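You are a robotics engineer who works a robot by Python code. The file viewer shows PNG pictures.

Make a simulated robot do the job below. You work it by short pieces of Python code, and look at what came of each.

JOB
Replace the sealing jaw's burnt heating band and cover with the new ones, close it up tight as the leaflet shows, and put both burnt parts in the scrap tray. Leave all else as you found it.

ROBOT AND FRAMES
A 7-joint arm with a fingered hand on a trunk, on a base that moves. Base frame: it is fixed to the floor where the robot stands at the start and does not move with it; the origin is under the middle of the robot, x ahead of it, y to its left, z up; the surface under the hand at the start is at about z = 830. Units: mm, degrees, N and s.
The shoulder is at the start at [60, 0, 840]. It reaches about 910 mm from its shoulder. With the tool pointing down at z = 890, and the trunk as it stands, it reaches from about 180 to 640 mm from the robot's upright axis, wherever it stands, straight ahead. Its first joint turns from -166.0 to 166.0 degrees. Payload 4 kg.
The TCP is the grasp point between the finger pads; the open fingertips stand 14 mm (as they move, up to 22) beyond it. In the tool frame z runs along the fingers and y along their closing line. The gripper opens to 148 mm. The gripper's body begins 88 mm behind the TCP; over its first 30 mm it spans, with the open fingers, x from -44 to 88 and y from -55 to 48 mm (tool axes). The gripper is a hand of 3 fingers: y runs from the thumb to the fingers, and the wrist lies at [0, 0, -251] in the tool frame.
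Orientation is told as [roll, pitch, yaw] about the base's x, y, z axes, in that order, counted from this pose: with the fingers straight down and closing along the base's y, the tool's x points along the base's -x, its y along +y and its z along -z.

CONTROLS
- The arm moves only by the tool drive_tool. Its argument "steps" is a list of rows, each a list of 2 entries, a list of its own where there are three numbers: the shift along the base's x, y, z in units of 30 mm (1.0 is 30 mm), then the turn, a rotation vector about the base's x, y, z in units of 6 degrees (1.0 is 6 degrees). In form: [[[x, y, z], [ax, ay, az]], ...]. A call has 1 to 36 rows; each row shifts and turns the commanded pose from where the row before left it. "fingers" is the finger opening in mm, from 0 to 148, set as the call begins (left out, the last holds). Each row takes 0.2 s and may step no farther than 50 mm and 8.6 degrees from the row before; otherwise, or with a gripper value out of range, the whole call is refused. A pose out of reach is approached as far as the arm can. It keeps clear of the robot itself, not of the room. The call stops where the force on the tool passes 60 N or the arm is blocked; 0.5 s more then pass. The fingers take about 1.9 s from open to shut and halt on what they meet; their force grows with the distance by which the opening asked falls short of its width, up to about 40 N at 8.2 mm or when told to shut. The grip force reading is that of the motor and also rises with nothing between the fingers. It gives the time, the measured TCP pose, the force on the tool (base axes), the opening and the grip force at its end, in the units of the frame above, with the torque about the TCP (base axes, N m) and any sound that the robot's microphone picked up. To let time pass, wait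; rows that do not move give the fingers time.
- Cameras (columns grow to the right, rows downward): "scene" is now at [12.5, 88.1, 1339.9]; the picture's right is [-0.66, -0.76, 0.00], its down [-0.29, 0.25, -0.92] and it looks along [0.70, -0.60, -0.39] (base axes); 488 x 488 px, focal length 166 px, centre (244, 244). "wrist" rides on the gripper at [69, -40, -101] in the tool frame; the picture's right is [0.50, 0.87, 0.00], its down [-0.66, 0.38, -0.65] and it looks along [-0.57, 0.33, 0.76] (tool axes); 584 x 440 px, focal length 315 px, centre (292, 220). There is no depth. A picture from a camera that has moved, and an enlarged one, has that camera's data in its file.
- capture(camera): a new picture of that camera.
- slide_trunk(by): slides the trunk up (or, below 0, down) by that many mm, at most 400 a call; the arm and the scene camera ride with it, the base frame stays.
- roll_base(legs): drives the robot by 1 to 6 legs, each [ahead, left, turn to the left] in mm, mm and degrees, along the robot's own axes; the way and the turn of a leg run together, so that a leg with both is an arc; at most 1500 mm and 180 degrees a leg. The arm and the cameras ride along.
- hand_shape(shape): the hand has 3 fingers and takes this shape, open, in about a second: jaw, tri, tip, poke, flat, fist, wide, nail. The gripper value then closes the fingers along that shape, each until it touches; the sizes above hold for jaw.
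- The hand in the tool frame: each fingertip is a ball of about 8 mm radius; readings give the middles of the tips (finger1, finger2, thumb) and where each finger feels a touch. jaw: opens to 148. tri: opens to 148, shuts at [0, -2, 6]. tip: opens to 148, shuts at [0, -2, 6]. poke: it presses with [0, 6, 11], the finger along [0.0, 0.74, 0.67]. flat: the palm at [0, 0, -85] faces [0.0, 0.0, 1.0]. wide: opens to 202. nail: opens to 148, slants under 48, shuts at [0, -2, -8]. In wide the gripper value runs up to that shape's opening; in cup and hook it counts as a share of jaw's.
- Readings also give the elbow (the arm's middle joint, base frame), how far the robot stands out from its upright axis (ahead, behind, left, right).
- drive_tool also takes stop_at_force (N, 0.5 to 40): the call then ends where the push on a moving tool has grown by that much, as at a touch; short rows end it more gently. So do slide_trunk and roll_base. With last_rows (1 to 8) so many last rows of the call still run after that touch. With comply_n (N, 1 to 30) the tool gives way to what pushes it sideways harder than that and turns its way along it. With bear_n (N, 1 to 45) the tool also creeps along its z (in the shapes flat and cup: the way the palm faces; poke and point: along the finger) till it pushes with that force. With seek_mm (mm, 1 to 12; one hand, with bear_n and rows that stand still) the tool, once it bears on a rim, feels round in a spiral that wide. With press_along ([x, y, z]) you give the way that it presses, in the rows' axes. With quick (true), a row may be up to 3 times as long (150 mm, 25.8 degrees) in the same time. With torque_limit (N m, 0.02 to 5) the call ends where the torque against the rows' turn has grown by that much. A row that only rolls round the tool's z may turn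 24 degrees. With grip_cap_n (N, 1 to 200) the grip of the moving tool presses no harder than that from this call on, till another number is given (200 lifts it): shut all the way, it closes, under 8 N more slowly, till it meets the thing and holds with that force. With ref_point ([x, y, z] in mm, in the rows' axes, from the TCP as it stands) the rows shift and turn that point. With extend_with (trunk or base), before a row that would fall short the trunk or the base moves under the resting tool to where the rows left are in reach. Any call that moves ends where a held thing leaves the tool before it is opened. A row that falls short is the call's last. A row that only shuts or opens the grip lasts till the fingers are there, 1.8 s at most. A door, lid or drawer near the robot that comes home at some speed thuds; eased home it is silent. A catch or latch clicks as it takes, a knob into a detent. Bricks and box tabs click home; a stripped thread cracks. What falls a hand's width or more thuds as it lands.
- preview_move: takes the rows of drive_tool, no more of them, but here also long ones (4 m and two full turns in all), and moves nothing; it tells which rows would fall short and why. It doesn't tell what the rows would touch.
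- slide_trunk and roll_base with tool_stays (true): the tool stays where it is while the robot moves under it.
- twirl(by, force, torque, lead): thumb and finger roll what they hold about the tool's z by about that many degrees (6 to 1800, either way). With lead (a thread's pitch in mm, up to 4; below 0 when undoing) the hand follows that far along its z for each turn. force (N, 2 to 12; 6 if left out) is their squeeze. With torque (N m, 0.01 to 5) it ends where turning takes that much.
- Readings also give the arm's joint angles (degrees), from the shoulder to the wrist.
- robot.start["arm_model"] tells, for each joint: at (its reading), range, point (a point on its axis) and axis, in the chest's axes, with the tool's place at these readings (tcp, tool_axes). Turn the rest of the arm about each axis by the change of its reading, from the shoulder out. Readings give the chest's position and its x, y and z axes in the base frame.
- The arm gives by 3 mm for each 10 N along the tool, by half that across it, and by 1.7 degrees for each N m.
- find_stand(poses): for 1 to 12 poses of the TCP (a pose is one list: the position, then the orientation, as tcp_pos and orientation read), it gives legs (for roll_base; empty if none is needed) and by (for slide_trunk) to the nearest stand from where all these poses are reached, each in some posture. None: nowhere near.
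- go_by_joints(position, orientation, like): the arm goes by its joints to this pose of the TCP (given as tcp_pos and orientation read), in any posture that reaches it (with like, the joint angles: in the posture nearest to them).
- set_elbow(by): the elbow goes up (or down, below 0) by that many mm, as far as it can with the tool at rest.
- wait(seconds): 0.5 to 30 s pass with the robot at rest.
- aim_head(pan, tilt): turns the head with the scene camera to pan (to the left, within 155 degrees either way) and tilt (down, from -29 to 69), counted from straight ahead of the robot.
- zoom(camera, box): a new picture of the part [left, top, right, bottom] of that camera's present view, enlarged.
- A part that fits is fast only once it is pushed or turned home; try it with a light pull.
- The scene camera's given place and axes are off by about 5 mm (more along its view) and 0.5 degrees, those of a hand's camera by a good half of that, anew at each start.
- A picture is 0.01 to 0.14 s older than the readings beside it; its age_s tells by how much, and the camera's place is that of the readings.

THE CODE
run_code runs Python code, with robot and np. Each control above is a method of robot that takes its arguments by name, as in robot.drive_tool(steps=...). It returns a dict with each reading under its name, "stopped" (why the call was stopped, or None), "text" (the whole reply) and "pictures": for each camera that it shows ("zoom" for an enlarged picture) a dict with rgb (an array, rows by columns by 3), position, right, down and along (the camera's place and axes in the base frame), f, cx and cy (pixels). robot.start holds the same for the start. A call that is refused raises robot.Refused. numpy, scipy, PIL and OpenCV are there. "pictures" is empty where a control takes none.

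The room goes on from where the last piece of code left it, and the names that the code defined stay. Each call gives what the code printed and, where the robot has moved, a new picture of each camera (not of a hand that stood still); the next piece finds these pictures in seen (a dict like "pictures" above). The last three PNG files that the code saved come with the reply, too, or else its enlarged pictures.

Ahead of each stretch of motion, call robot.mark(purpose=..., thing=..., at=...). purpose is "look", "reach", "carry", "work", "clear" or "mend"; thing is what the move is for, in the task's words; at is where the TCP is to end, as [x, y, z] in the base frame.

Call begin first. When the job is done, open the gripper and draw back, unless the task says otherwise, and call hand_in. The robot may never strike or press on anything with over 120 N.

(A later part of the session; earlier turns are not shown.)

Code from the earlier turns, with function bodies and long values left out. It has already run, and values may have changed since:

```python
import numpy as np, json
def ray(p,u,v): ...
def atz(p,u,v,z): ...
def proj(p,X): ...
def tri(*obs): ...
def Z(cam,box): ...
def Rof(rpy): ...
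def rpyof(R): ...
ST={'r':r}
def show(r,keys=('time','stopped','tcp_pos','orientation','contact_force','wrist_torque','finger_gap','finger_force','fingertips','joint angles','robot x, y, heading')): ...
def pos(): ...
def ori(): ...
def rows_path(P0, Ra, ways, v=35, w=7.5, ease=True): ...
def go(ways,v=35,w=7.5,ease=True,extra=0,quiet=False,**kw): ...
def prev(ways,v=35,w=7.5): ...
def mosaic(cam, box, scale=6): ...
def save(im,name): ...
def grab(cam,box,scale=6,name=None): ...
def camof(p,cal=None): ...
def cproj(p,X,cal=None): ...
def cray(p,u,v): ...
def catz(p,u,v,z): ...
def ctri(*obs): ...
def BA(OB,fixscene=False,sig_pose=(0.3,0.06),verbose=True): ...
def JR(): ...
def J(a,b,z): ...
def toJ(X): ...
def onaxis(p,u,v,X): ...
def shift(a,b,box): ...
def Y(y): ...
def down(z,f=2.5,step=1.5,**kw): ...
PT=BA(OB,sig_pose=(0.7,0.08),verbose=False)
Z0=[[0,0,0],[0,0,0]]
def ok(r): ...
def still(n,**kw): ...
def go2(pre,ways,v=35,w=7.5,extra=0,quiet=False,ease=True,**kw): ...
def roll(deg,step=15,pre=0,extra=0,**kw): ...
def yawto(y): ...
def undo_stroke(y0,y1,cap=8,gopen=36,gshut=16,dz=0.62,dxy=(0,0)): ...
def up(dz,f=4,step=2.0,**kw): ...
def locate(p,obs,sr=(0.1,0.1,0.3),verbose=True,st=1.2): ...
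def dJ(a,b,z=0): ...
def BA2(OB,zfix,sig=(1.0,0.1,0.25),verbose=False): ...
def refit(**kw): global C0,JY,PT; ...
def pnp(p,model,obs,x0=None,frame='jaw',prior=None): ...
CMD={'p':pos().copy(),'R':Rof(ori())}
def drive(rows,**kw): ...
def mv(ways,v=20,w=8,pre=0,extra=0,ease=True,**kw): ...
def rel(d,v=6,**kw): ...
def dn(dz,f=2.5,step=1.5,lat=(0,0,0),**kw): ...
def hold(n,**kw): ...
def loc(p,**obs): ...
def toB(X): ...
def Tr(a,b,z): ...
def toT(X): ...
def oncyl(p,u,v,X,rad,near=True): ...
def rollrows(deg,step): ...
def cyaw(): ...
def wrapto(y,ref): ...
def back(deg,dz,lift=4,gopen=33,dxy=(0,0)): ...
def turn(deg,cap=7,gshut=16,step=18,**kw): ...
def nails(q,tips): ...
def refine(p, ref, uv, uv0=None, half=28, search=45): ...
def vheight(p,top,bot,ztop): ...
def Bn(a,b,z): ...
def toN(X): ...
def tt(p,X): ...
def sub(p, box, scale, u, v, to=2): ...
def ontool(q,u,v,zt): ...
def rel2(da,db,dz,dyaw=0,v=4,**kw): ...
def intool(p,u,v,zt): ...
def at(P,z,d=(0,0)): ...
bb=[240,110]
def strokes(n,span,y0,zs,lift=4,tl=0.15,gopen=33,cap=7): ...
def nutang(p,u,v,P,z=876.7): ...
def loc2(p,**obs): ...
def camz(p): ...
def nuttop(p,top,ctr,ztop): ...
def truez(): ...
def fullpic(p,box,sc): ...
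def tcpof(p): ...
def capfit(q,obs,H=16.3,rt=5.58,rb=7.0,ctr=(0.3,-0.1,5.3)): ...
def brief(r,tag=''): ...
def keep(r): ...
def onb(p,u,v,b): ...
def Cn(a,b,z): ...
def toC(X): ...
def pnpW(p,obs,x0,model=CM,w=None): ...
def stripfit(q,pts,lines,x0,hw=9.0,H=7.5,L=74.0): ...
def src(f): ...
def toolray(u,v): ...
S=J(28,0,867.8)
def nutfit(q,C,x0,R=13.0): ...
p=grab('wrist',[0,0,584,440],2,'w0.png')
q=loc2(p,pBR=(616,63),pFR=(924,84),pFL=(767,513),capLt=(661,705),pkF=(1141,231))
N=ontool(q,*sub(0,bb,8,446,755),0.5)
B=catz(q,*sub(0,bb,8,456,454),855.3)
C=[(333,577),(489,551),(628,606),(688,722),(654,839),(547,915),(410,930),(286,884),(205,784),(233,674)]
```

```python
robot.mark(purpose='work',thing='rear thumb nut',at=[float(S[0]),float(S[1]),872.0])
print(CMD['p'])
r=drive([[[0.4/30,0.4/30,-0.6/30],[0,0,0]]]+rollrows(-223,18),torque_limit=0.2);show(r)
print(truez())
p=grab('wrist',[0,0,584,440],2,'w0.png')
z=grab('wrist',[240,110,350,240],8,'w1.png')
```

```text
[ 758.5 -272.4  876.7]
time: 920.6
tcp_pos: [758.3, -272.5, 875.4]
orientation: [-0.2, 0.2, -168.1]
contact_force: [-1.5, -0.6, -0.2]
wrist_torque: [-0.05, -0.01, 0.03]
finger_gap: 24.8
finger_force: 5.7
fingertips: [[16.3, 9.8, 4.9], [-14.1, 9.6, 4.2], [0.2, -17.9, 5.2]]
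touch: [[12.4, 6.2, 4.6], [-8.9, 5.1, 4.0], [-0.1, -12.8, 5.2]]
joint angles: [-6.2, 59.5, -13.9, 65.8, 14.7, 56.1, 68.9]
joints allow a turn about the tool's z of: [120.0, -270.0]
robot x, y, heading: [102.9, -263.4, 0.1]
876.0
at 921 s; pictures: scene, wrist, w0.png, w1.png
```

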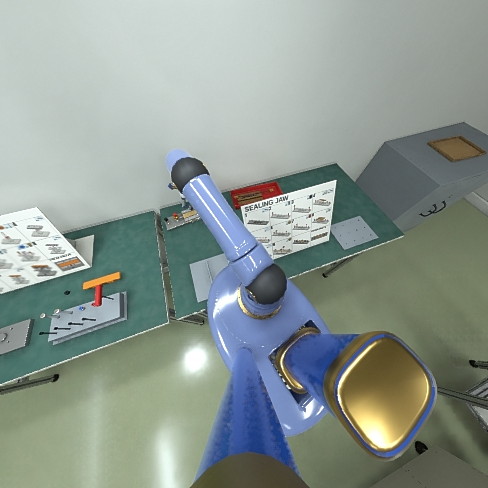

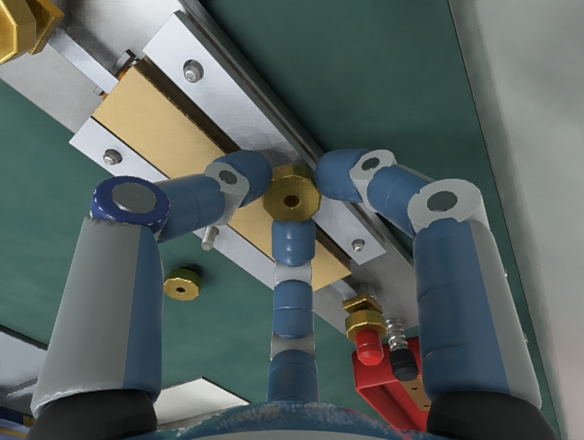

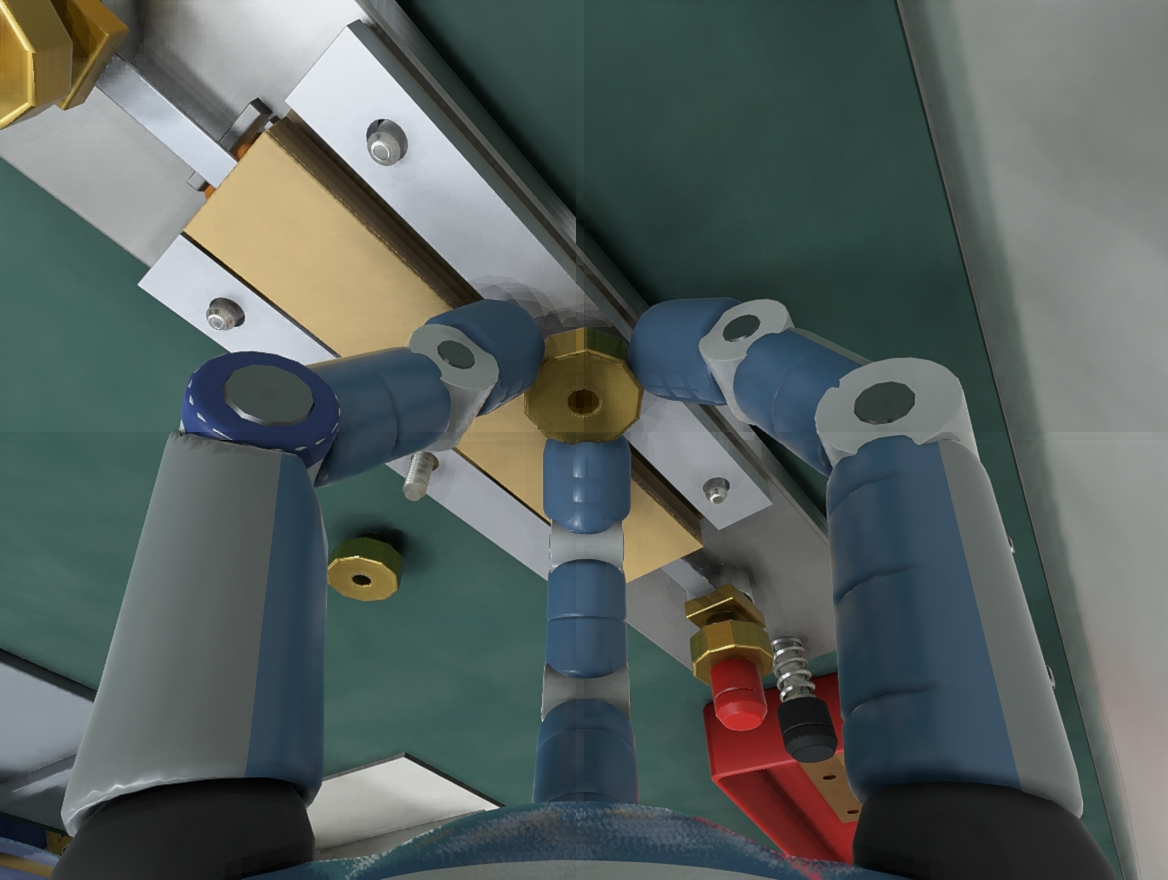

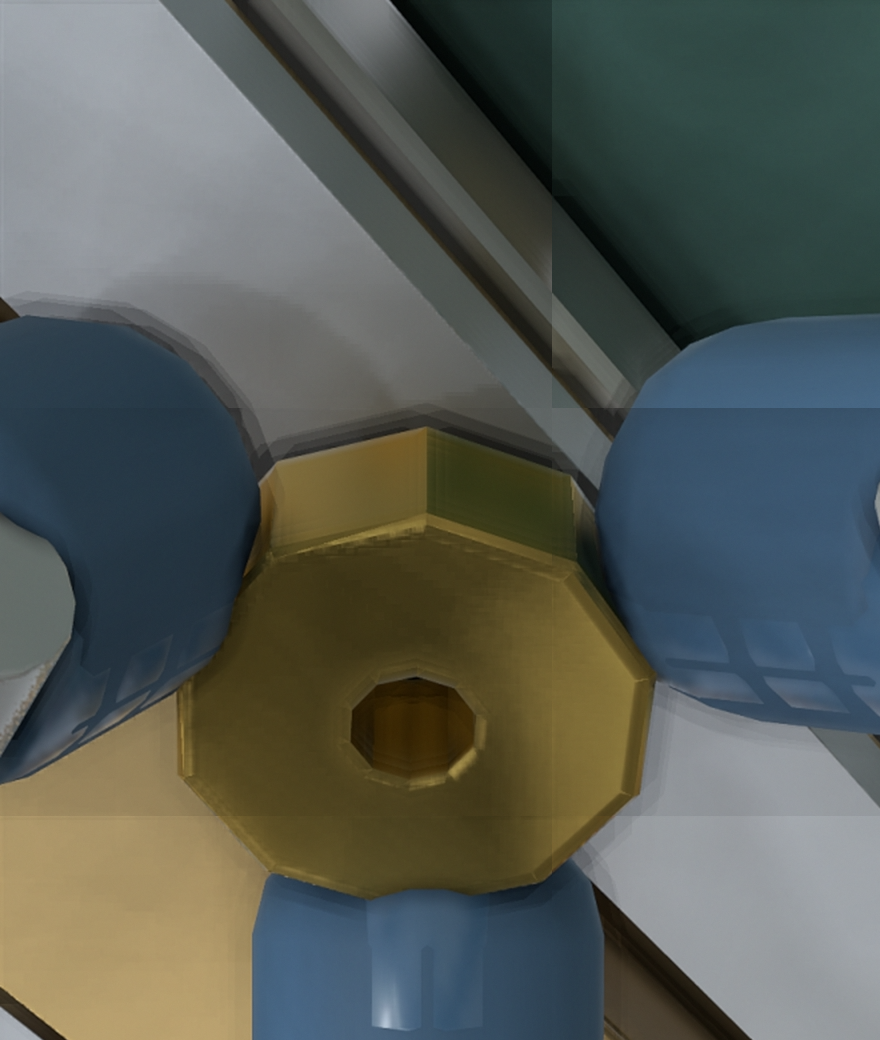

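```python
q=loc2(p,pBL=(381,151),pFL=(216,319),studF=(413,492),pBR=(716,497),capRt=(742,718),pkF=(360,580))
def nz(q,u,v,S):
    o,d=cray(q,*sub(0,bb,8,u,v));t=((S-o)[:2]@d[:2])/(d[:2]@d[:2]);P=o+t*d;print('nut top z %.2f, off axis %.2f'%(P[2],np.linalg.norm((P-S)[:2])));return P
nz(q,413,729,PT['studB'])
C=[(272,556),(427,520),(572,568),(648,680),(636,795),(537,880),(368,898),(272,872),(184,774),(185,678)]
print(CMD['p'])
```

```text
res [[-0.7, -0.9], [0.6, 1.9], [-0.0, 0.8], [0.4, -1.5], [0.4, 0.1], [0.3, -0.1]] tcp(jaw) [ 27.7  -1.3 876.3] rpy [  -0.2    0.2 -167.3] true-cmd [-0.3 -0.8  0.2]
nut top z 875.90, off axis 0.10
[ 758.9 -272.   876.1]
at 921 s; pictures: none, as the robot has not moved
```

```python
r=strokes(3,223,55,[875.2,874.6,874.0])
print(truez())
p=grab('wrist',[0,0,584,440],2,'w0.png')
z=grab('wrist',[240,110,350,240],8,'w1.png')
```

```text
back 924.7 [758.9, -270.3, 874.1] [-0.3, -0.1, 55.1] F [-0.6, 0.7, -0.1] T -0.01 gap 33.2 0.1  
turn 929.2 [759.2, -271.9, 875.2] [0.0, 0.0, -168.1] F [1.0, 2.3, 1.0] T 0.02 gap 22.6 6.9  
back 933.4 [758.7, -272.2, 875.3] [-0.1, 0.2, 55.0] F [0.5, 0.0, 0.1] T -0.01 gap 32.4 0.0  
turn 938.5 [757.7, -273.3, 875.7] [-0.3, -0.1, -167.7] F [2.7, -0.1, -0.6] T -0.01 gap 21.8 4.5  
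back 943.4 [759.9, -272.8, 874.6] [0.0, 0.3, 55.2] F [0.1, -0.2, 0.4] T 0.01 gap 32.4 0.1  
turn 948.0 [760.1, -272.5, 874.2] [-0.2, 0.2, -168.1] F [0.3, 1.7, -0.1] T -0.03 gap 23.8 6.7  
875.0
at 948 s; pictures: scene, wrist, w0.png, w1.png
```

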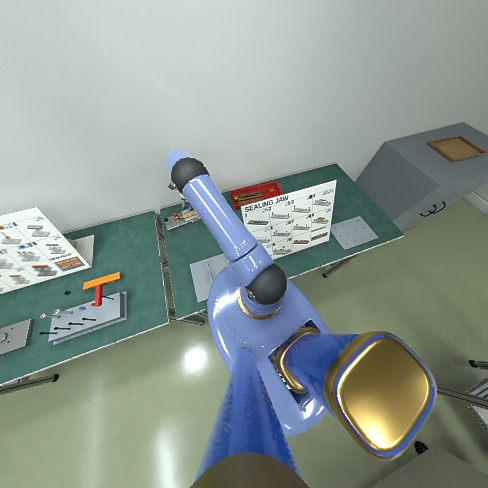

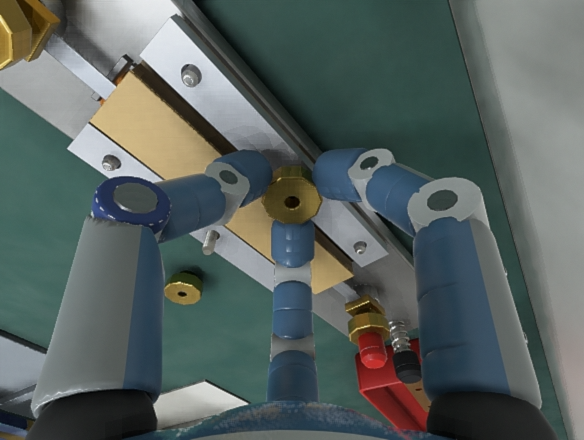

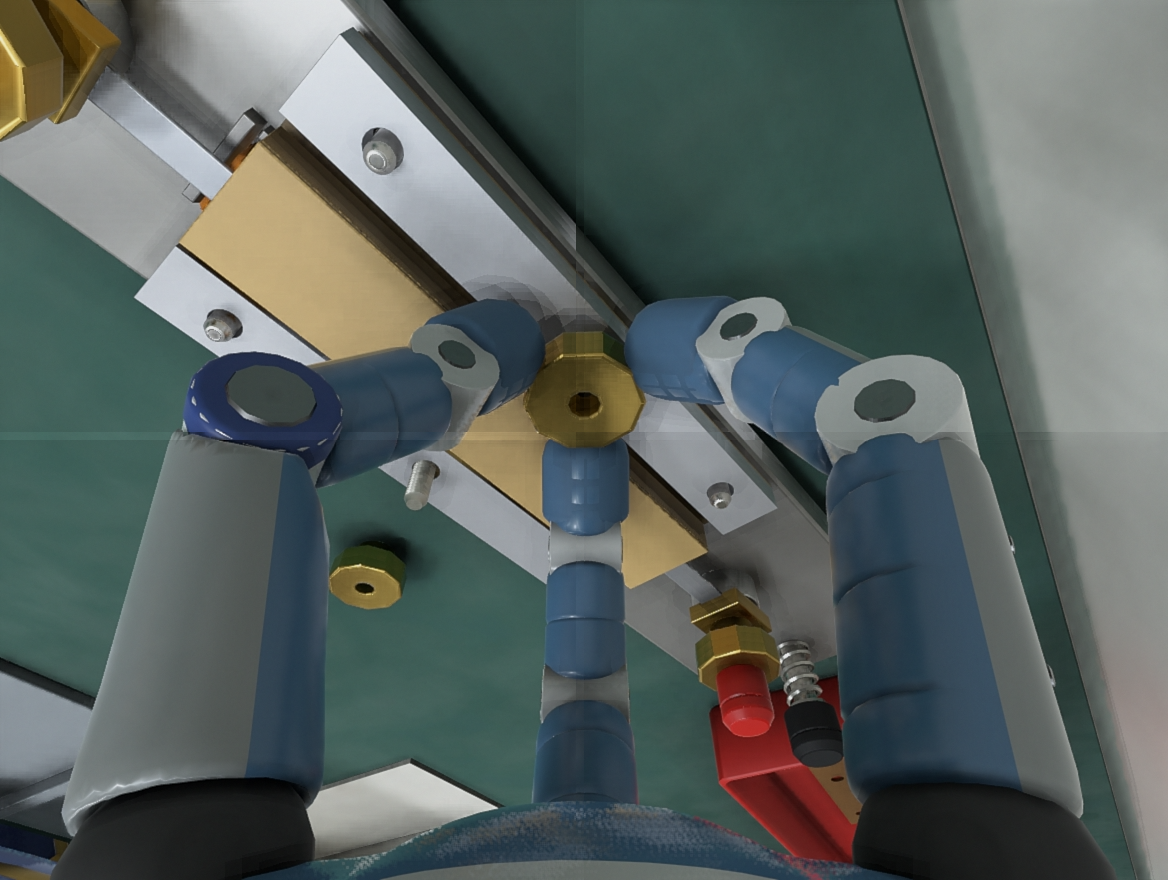

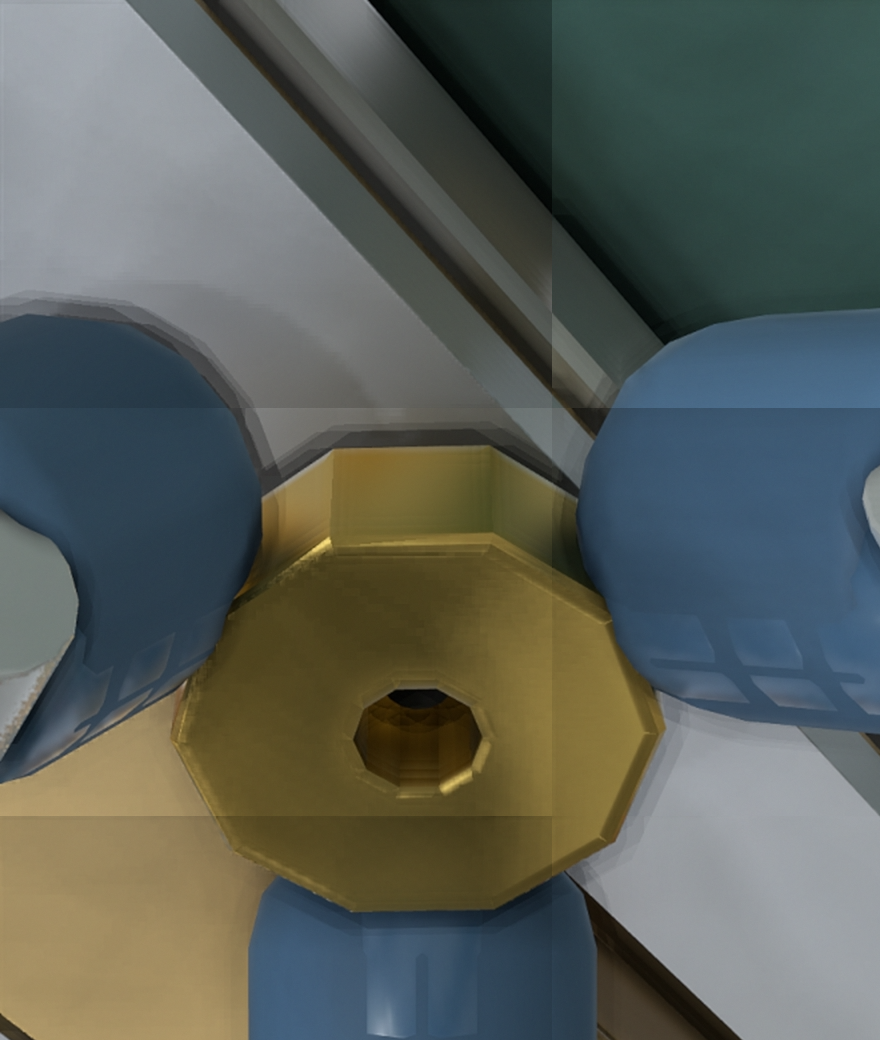

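```python
q=loc2(p,pBL=(376,160),pFL=(213,331),studF=(414,503),pBR=(720,502),capRt=(749,725),pkF=(364,588))
nz(q,419,738,PT['studB'])
print(CMD['p'])
```

```text
res [[-0.6, -0.5], [1.0, 1.4], [-0.0, -0.8], [0.4, -0.4], [-0.2, 0.4], [-0.6, -0.6]] tcp(jaw) [ 28.1  -0.7 873.6] rpy [  -0.2    0.2 -168. ] true-cmd [ 0.1 -0.2 -0.4]
nut top z 873.62, off axis 0.07
[ 758.9 -272.   874. ]
at 948 s; pictures: none, as the robot has not moved
```

```python
r=strokes(3,223,55,[873.3,872.8,872.5])
show(r);print(truez())
p=grab('wrist',[0,0,584,440],2,'w0.png')
z=grab('wrist',[240,110,350,240],8,'w1.png')
```

```text
back 952.2 [758.4, -271.4, 873.9] [0.2, 0.2, 55.5] F [0.1, 0.0, 0.5] T 0.03 gap 33.6 0.0  
turn 956.7 [758.5, -270.8, 874.2] [-0.2, 0.1, -168.3] F [-2.9, 1.9, 0.2] T 0.06 gap 19.7 7.6  
back 960.9 [759.8, -270.8, 872.9] [-0.3, 0.2, 55.5] F [-0.8, -0.4, -0.5] T -0.01 gap 33.2 0.0  
turn 965.4 [759.7, -271.0, 872.2] [-0.3, 0.0, -168.4] F [-2.8, 2.2, 0.0] T 0.04 gap 22.1 6.7  
back 969.6 [758.5, -271.6, 874.6] [-0.2, 0.0, 55.1] F [-0.7, 0.7, 0.4] T 0.01 gap 31.7 0.1  
turn 973.9 [757.3, -271.2, 873.6] [-0.2, 0.3, -167.9] F [-1.1, 1.3, 0.5] T 0.09 gap 21.3 7.2  
time: 973.9
tcp_pos: [757.3, -271.2, 873.6]
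orientation: [-0.2, 0.3, -167.9]
contact_force: [-1.1, 1.3, 0.5]
wrist_torque: [0.04, 0.03, 0.09]
finger_gap: 21.3
finger_force: 7.2
fingertips: [[16.5, 9.4, 4.6], [-15.9, 6.9, 4.0], [0.4, -16.7, 5.8]]
touch: [[10.9, 7.2, 4.8], [-10.2, 4.6, 6.7], [1.1, -13.0, 6.2]]
joint angles: [-5.9, 59.6, -13.2, 65.9, 14.2, 55.8, 68.9]
joints allow a turn about the tool's z of: [120.0, -270.0]
robot x, y, heading: [102.9, -263.3, 0.1]
873.3
at 974 s; pictures: scene, wrist, w0.png, w1.png
```

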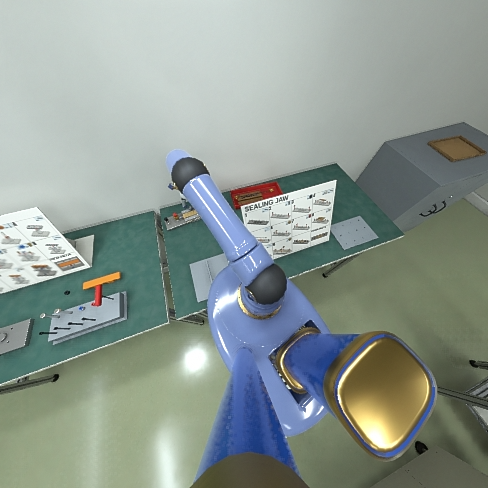

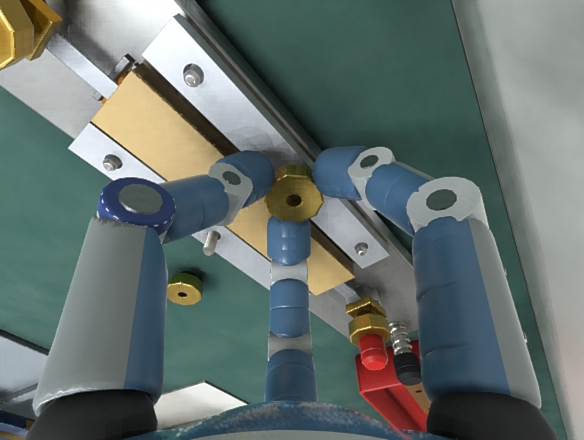

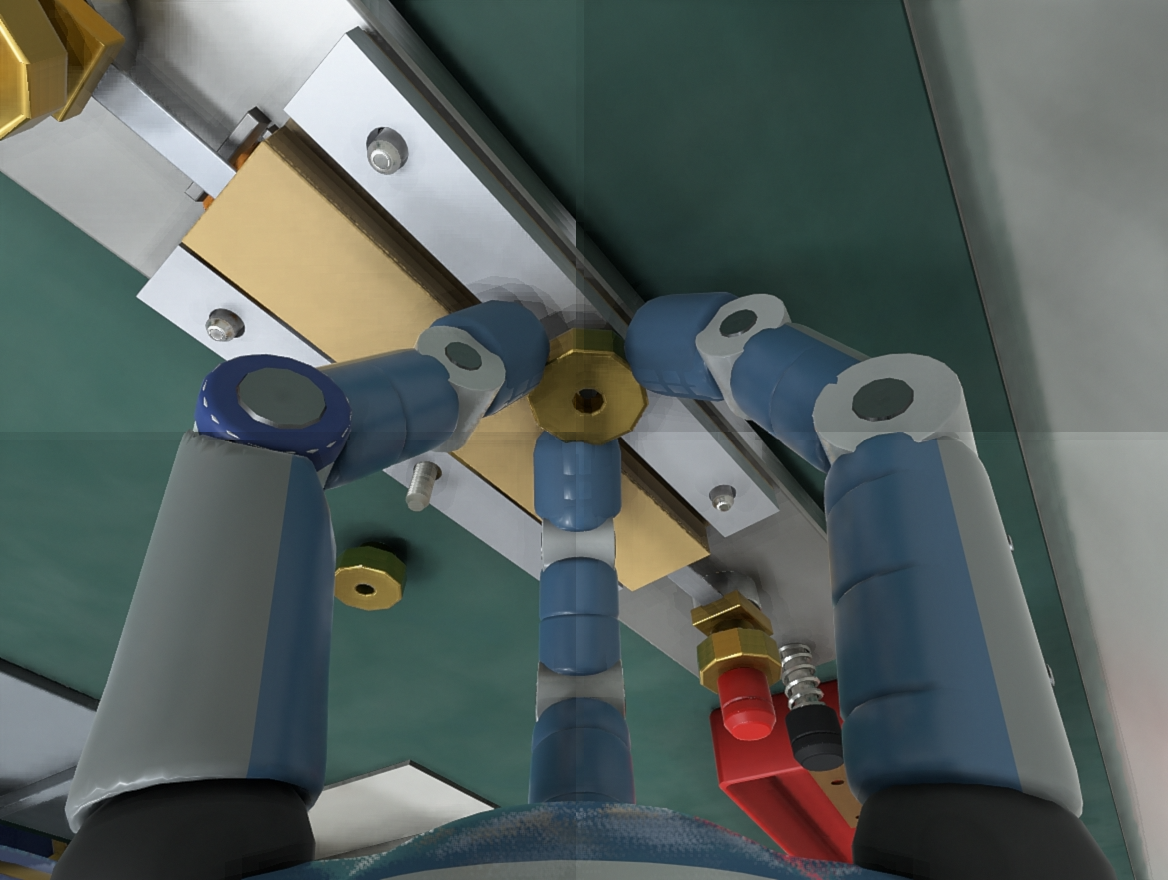

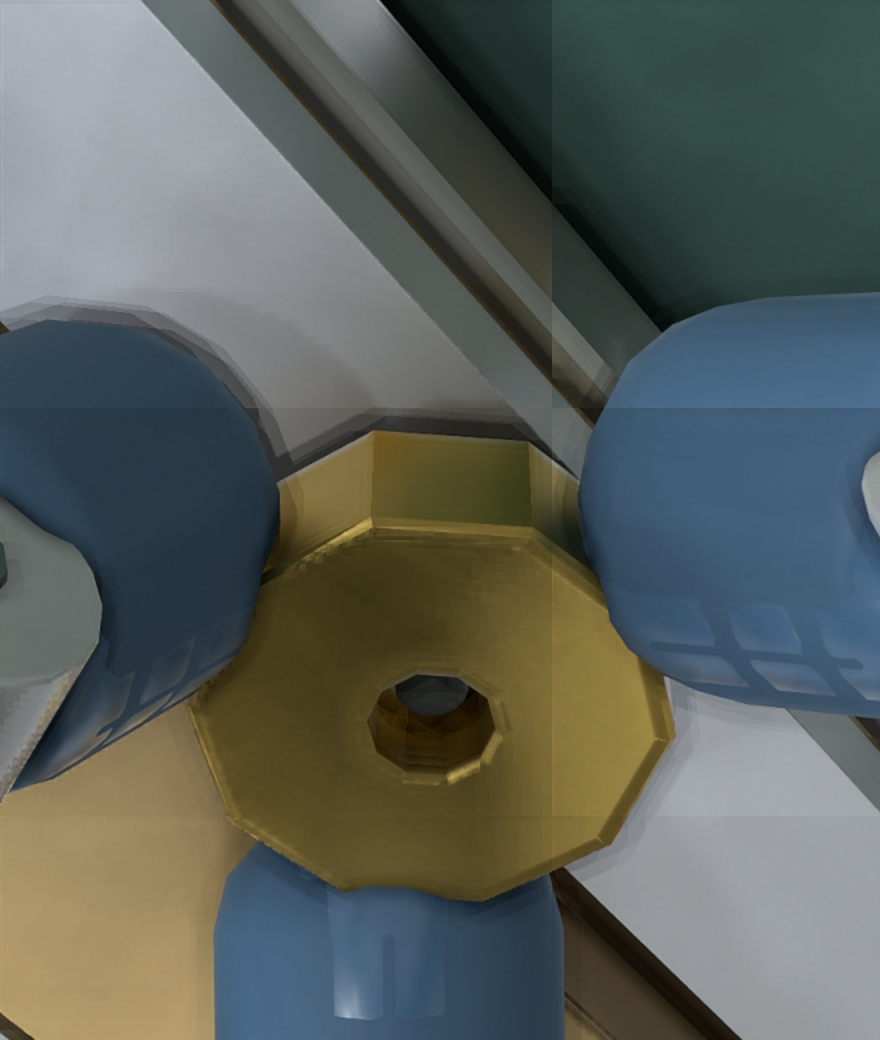

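```python
q=loc2(p,pBL=(382,158),pFL=(216,329),studF=(416,504),pBR=(722,504),capRt=(750,729),pkF=(366,590))
nz(q,433,724,PT['studB'])
print(nuttop(q,sub(0,bb,8,432,686),sub(0,bb,8,433,724),867.8))
print(CMD['p'])
```

```text
res [[-0.3, -0.2], [0.4, 2.1], [0.2, -0.9], [1.5, -0.1], [0.7, -0.3], [-2.8, -1.4]] tcp(jaw) [ 26.8  -0.  873. ] rpy [  -0.2    0.3 -167.9] true-cmd [-1.3  0.5  0.5]
nut top z 872.04, off axis 0.27
871.19
[ 758.9 -272.   872.5]
at 974 s; pictures: none, as the robot has not moved
```

```python
back(100,871.9-CMD['p'][2],lift=3,gopen=33)
print(truez(),ST['r']['contact_force'])
z=grab('wrist',[240,110,350,240],8,'w1.png')
p=grab('wrist',[0,0,584,440],2,'w0.png')
```

```text
back 976.9 [760.5, -270.2, 873.8] [-0.3, 0.2, -67.5] F [-0.3, -0.2, 0.8] T -0.04 gap 34.1 0.0  
872.9 [-0.3, -0.2, 0.8]
at 977 s; pictures: scene, wrist, w1.png, w0.png
```

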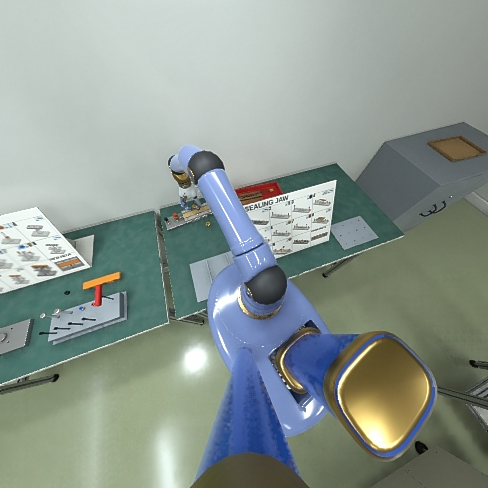

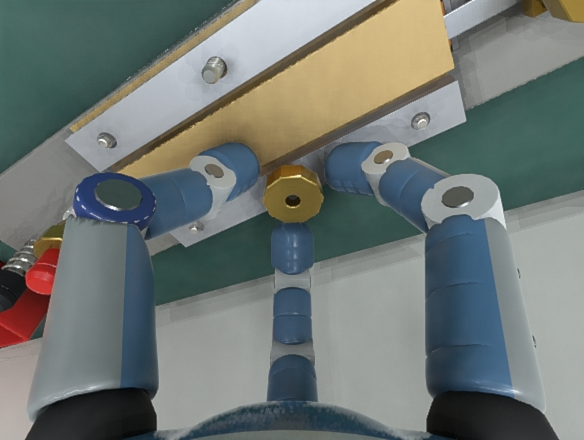

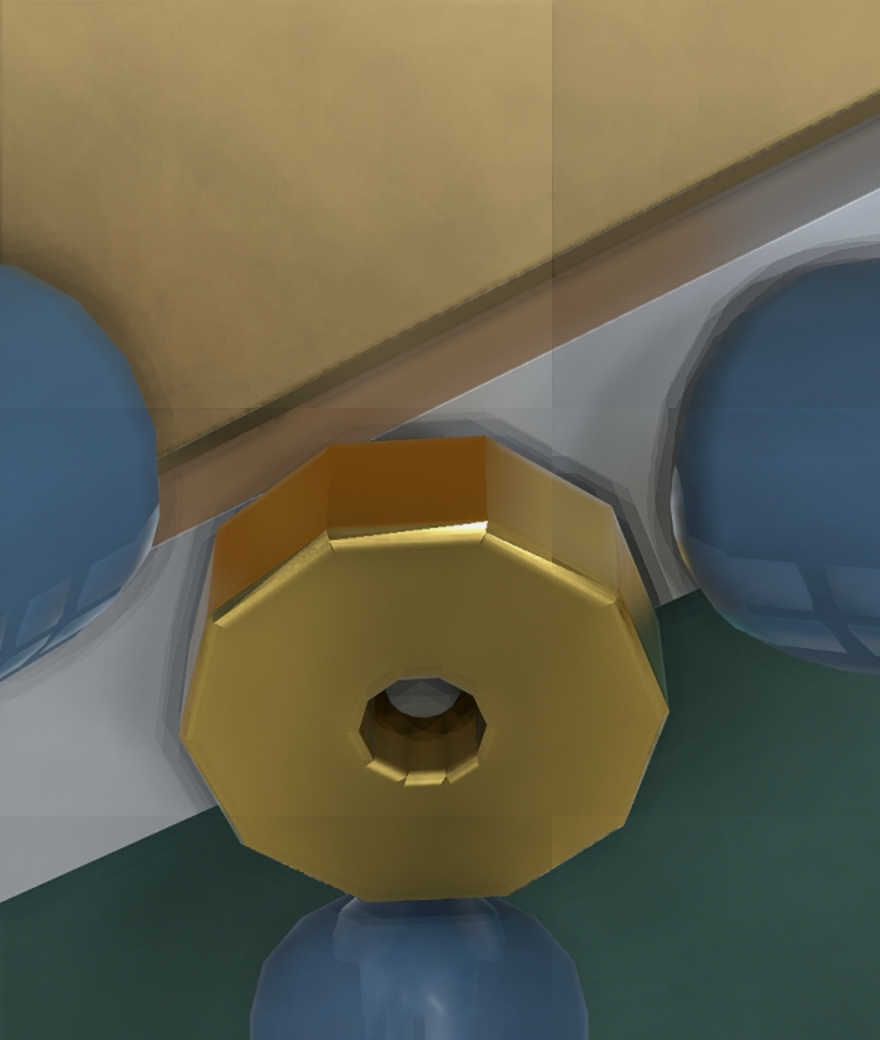

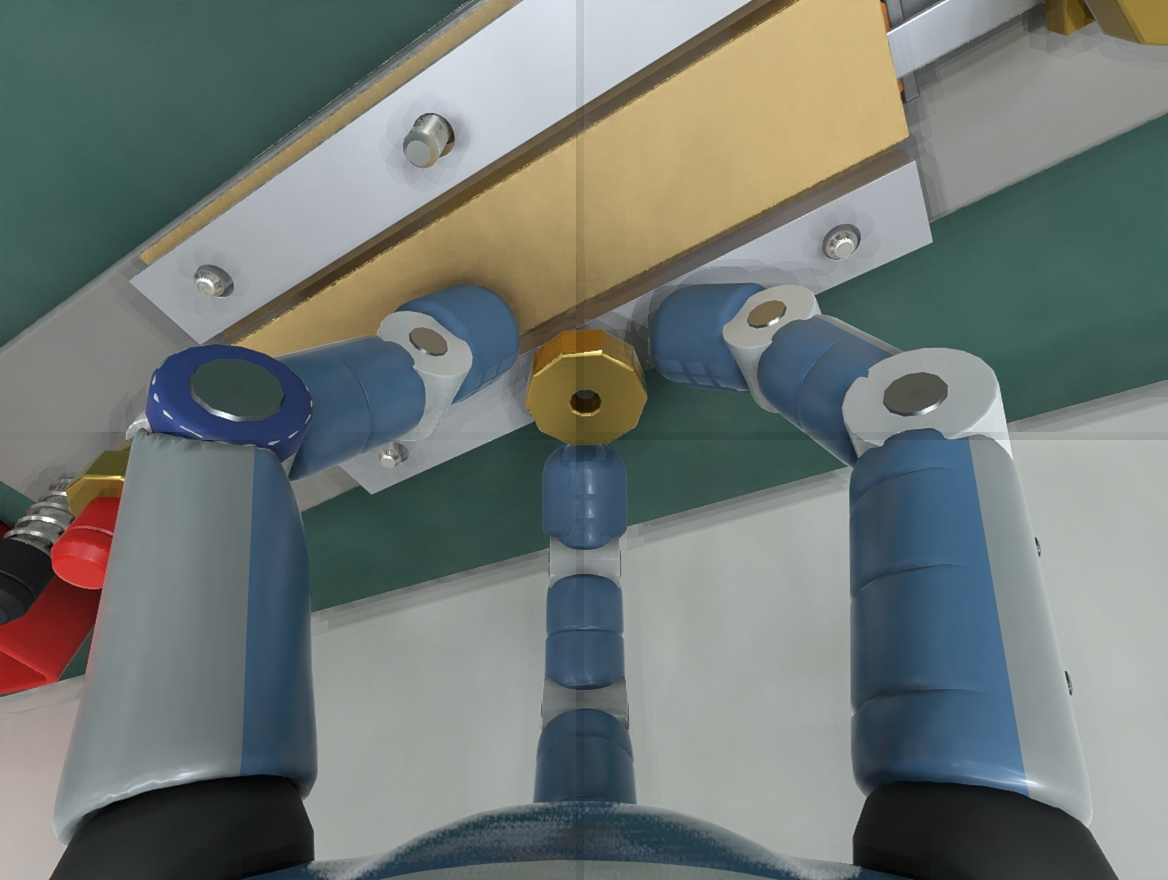

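```python
q=loc2(p,studF=(418,152),pFR=(205,285),pBR=(388,458),pBL=(845,246),capRt=(78,569))
nz(q,423,726,PT['studB'])
dz=872.0-q['TCP'][2];print(dz)
dz=float(np.clip(dz,-1.2,0))
r=drive([[[0,0,dz/30],[0,0,0]]]+[Z0]*3+rollrows(-70,5),fingers=14,grip_cap_n=16,torque_limit=0.25);show(r)
print(truez())
z=grab('wrist',[240,110,350,240],8,'w1.png')
```

```text
res [[0.3, -1.4], [-1.0, -1.8], [-0.7, 1.8], [-0.6, 1.1], [1.8, 1.0]] tcp(jaw) [ 28.4  -0.5 872.8] rpy [ -0.3   0.2 -67.5] true-cmd [0.3 0.1 0.9]
nut top z 871.31, off axis 0.16
-0.8256382785035612
time: 981.0
tcp_pos: [759.1, -269.7, 871.9]
orientation: [-0.7, -0.1, -102.5]
contact_force: [-1.5, 2.1, 0.9]
wrist_torque: [-0.07, 0.04, 0.27]
finger_gap: 22.6
finger_force: 16.2
fingertips: [[15.2, 5.2, 3.4], [-16.3, 8.4, 4.8], [0.3, -16.3, 5.1]]
touch: [[10.2, 5.5, 3.9], [-12.1, 5.6, 5.2], [0.7, -12.2, 5.4]]
joint angles: [0.9, 59.8, 0.0, 64.3, -0.1, 56.6, 11.6]
joints allow a turn about the tool's z of: [180.0, -210.0]
robot x, y, heading: [102.9, -263.3, 0.1]
stopped in row 13: the torque grew by the amount asked; the commanded pose is now the measured one
871.6
at 981 s; pictures: scene, wrist, w1.png
```

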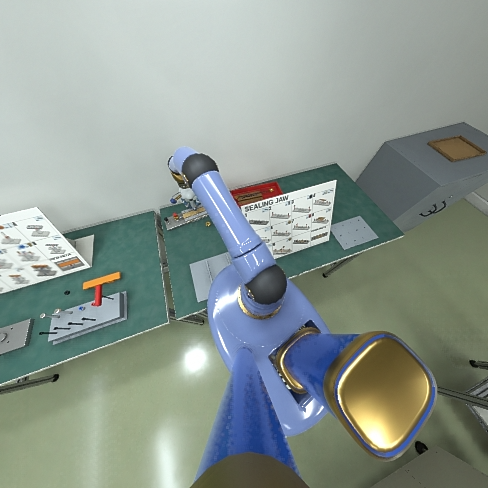

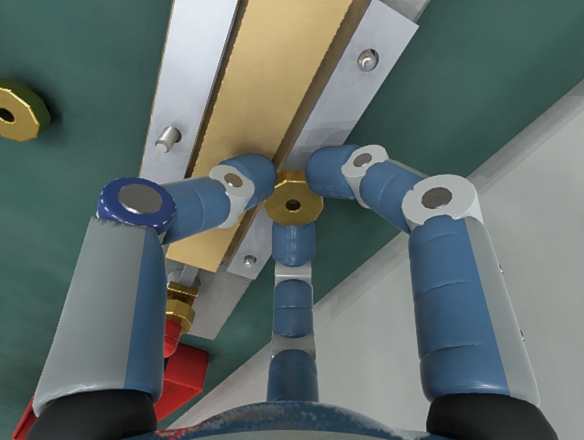

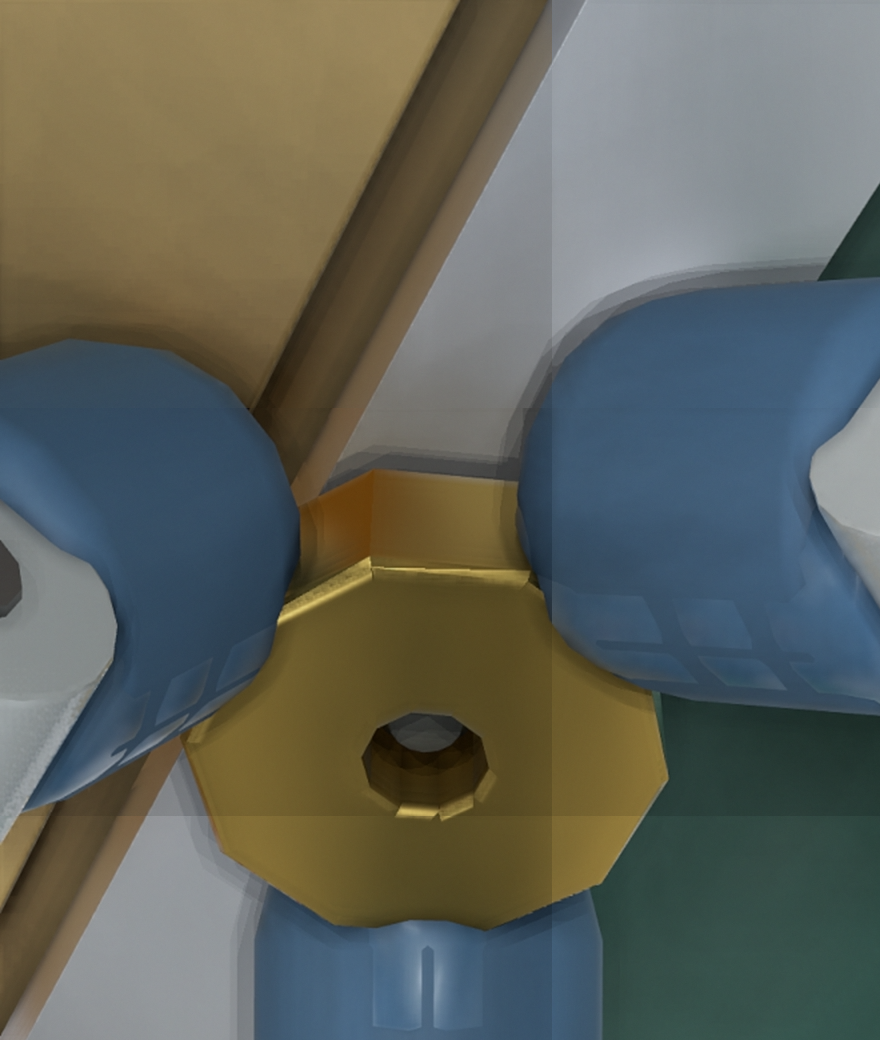

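```python
robot.mark(purpose='clear',thing='rear thumb nut',at=[float(S[0]),float(S[1]),893.0])
CMD['R']=Rof(Y(cyaw()))
CMD['p']=pos().copy()
P0=CMD['p'].copy()
ways=[(at(P0,886),Y(-100)),(J(5,-5,899),Y(-90)),(J(-70,-24,897),Y(-35)),(at(PT['pkF'],885),Y(-10)),(at(PT['pkF'],868),Y(0))]
r=mv(ways[:1],v=12,pre=2,fingers=42,grip_cap_n=7)
robot.mark(purpose='reach',thing='front thumb nut',at=[632.2,-282.1,846.8])
r=mv(ways[1:],v=20,w=8,extra=1)
p=grab('wrist',[0,0,584,440],2,'w0.png')
```

```text
983.0 [758.0, -271.7, 885.5] [-0.7, -0.2, -100.5] F [0.3, 1.0, 0.6] T 0.02 gap 41.0 0.1  
 986.3 [631.5, -282.9, 867.9] [-0.5, -0.2, -0.3] F [-0.2, 0.5, -0.2] T 0.0 gap 40.6 0.1
at 986 s; pictures: scene, wrist, w0.png
```

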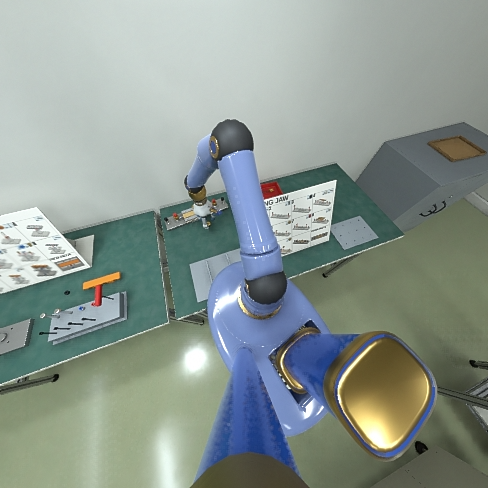

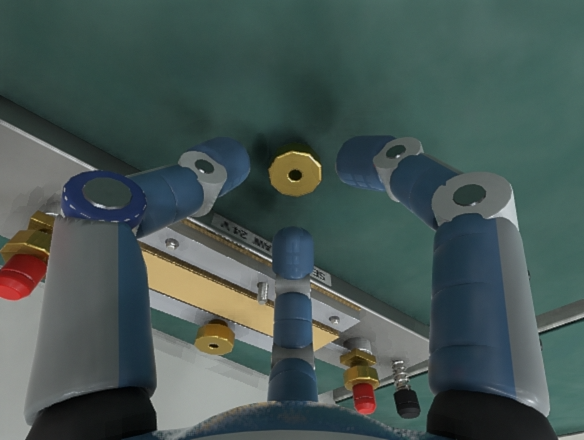

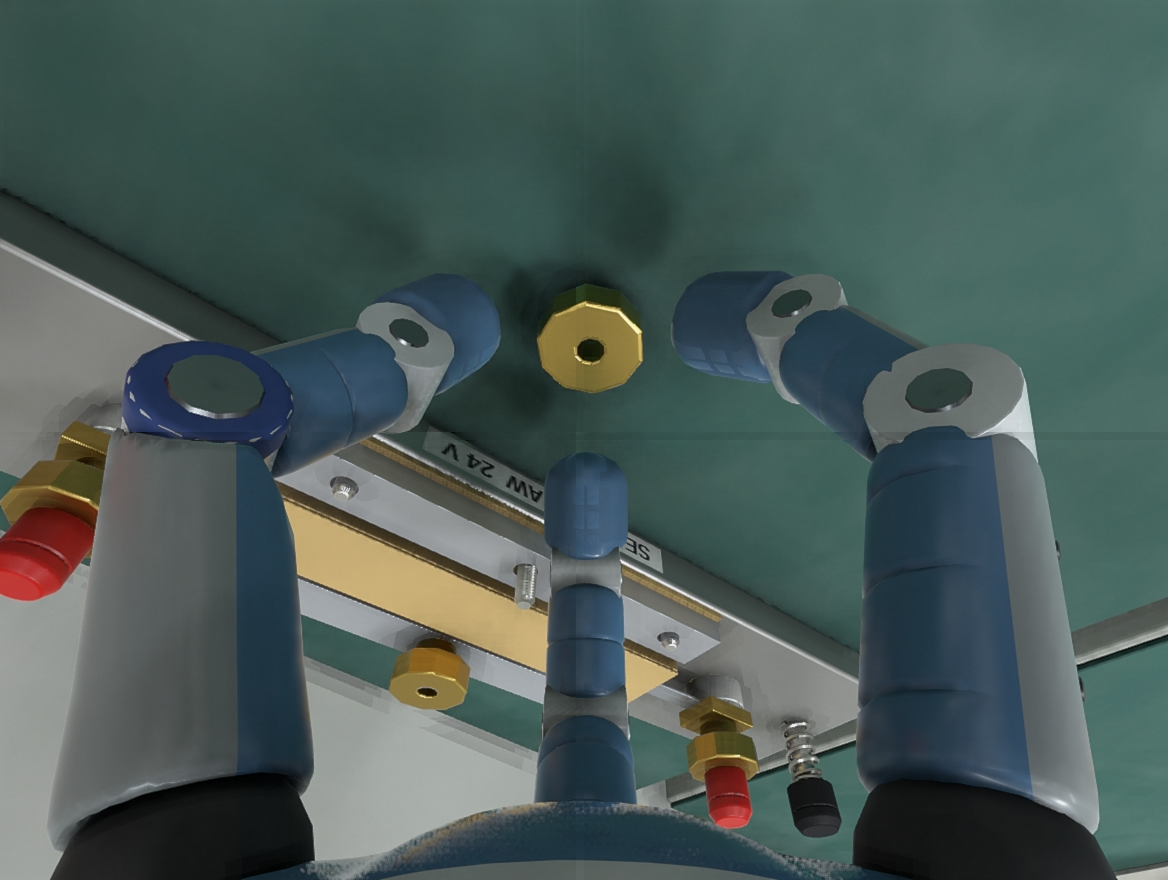

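```python
PT['nutBt']=J(28.2,-0.1,871.3)
q=loc2(p,pkF=(590,351),pFR=(341,492),studF=(524,604),pFL=(668,644),nutBt=(427,692),capLt=(732,819),capRt=(14,584))
d=PT['pkF']-q['TCP'];print(d)
r=dn(q['TCP'][2]-846.8,f=4,step=4,lat=(d[0],d[1],0))
print(truez())
r=hold(4,fingers=16,grip_cap_n=7)
z=grab('wrist',[240,110,350,240],8,'w1.png')
```

```text
res [[-0.1, 1.0], [0.5, 1.3], [-1.3, -0.6], [2.5, 1.9], [-0.2, -1.9], [-0.6, 0.4], [-0.5, -1.5]] tcp(jaw) [-96.2 -30.2 869. ] rpy [-0.4 -0.2 -0.7] true-cmd [-0.3 -1.5  1. ]
[  0.6   1.5 -22.7]
time: 988.2
tcp_pos: [633.8, -281.9, 845.9]
orientation: [-0.5, -0.1, -0.4]
contact_force: [-0.3, 0.9, 1.3]
wrist_torque: [0.05, 0.03, 0.03]
finger_gap: 40.6
finger_force: 0.2
fingertips: [[25.5, 15.0, 5.6], [-24.6, 14.2, 5.5], [-0.1, -28.1, 6.4]]
touch: [[24.0, 16.2, 14.4], -, -]
joint angles: [17.5, 46.8, 20.1, 102.5, -26.7, 35.2, -70.8]
joints allow a turn about the tool's z of: [310.0, -130.0]
robot x, y, heading: [102.9, -263.3, 0.1]
844.5
time: 989.6
tcp_pos: [633.9, -281.9, 845.6]
orientation: [-0.5, -0.1, -0.4]
contact_force: [0.3, 0.6, 0.3]
mean force: [-0.16, 0.03, 0.37]
wrist_torque: [-0.01, 0.01, 0.0]
finger_gap: 24.5
finger_force: 6.7
fingertips: [[16.2, 10.2, 5.0], [-15.9, 9.3, 5.7], [0.1, -17.7, 5.0]]
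touch: [[11.3, 5.5, 4.9], [-11.1, 5.4, 4.8], [-0.2, -11.8, 5.0]]
joint angles: [17.5, 46.8, 20.0, 102.5, -26.7, 35.2, -70.8]
joints allow a turn about the tool's z of: [310.0, -130.0]
robot x, y, heading: [102.9, -263.3, 0.1]
at 990 s; pictures: scene, wrist, w1.png
```

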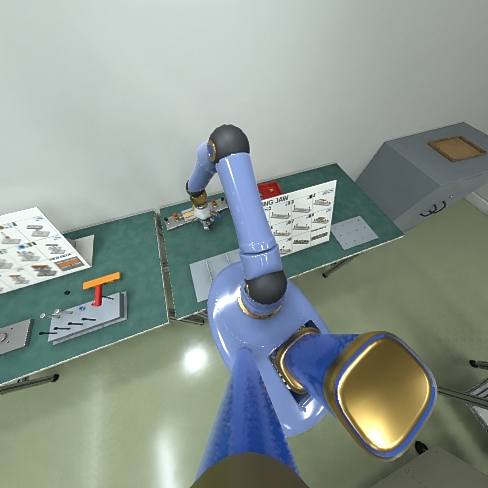

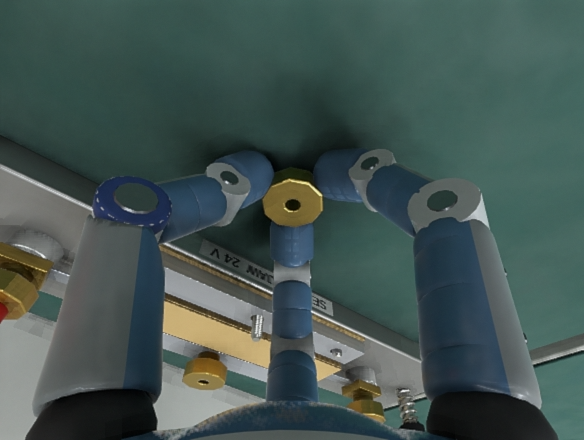

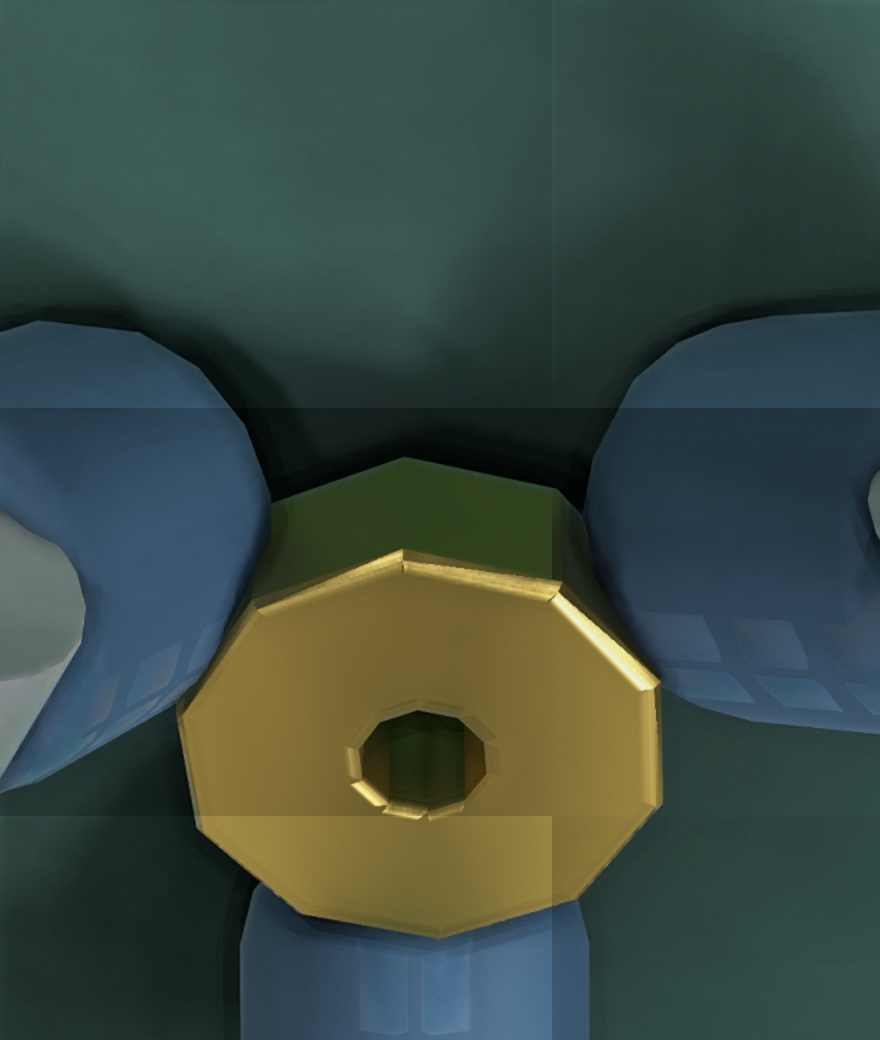

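```python
S=J(-28,0,867.8)
robot.mark(purpose='carry',thing='front thumb nut',at=[float(S[0]),float(S[1]),875.5])
r=mv([(at(CMD['p'],870),Y(0)),(J(-72,-20,893),Y(20)),(J(-38,-4,895),Y(50)),(at(S,888.5)+dJ(0.3,0,0),Y(55))],v=14,w=7,extra=1)
p=grab('wrist',[0,0,584,440],2,'w0.png')
z=grab('wrist',[240,110,350,240],8,'w1.png')
```

```text
992.7 [703.8, -265.1, 889.1] [-0.8, -0.3, 54.8] F [-0.2, -0.2, 0.0] T 0.0 gap 23.0 6.5
at 993 s; pictures: scene, wrist, w0.png, w1.png
```

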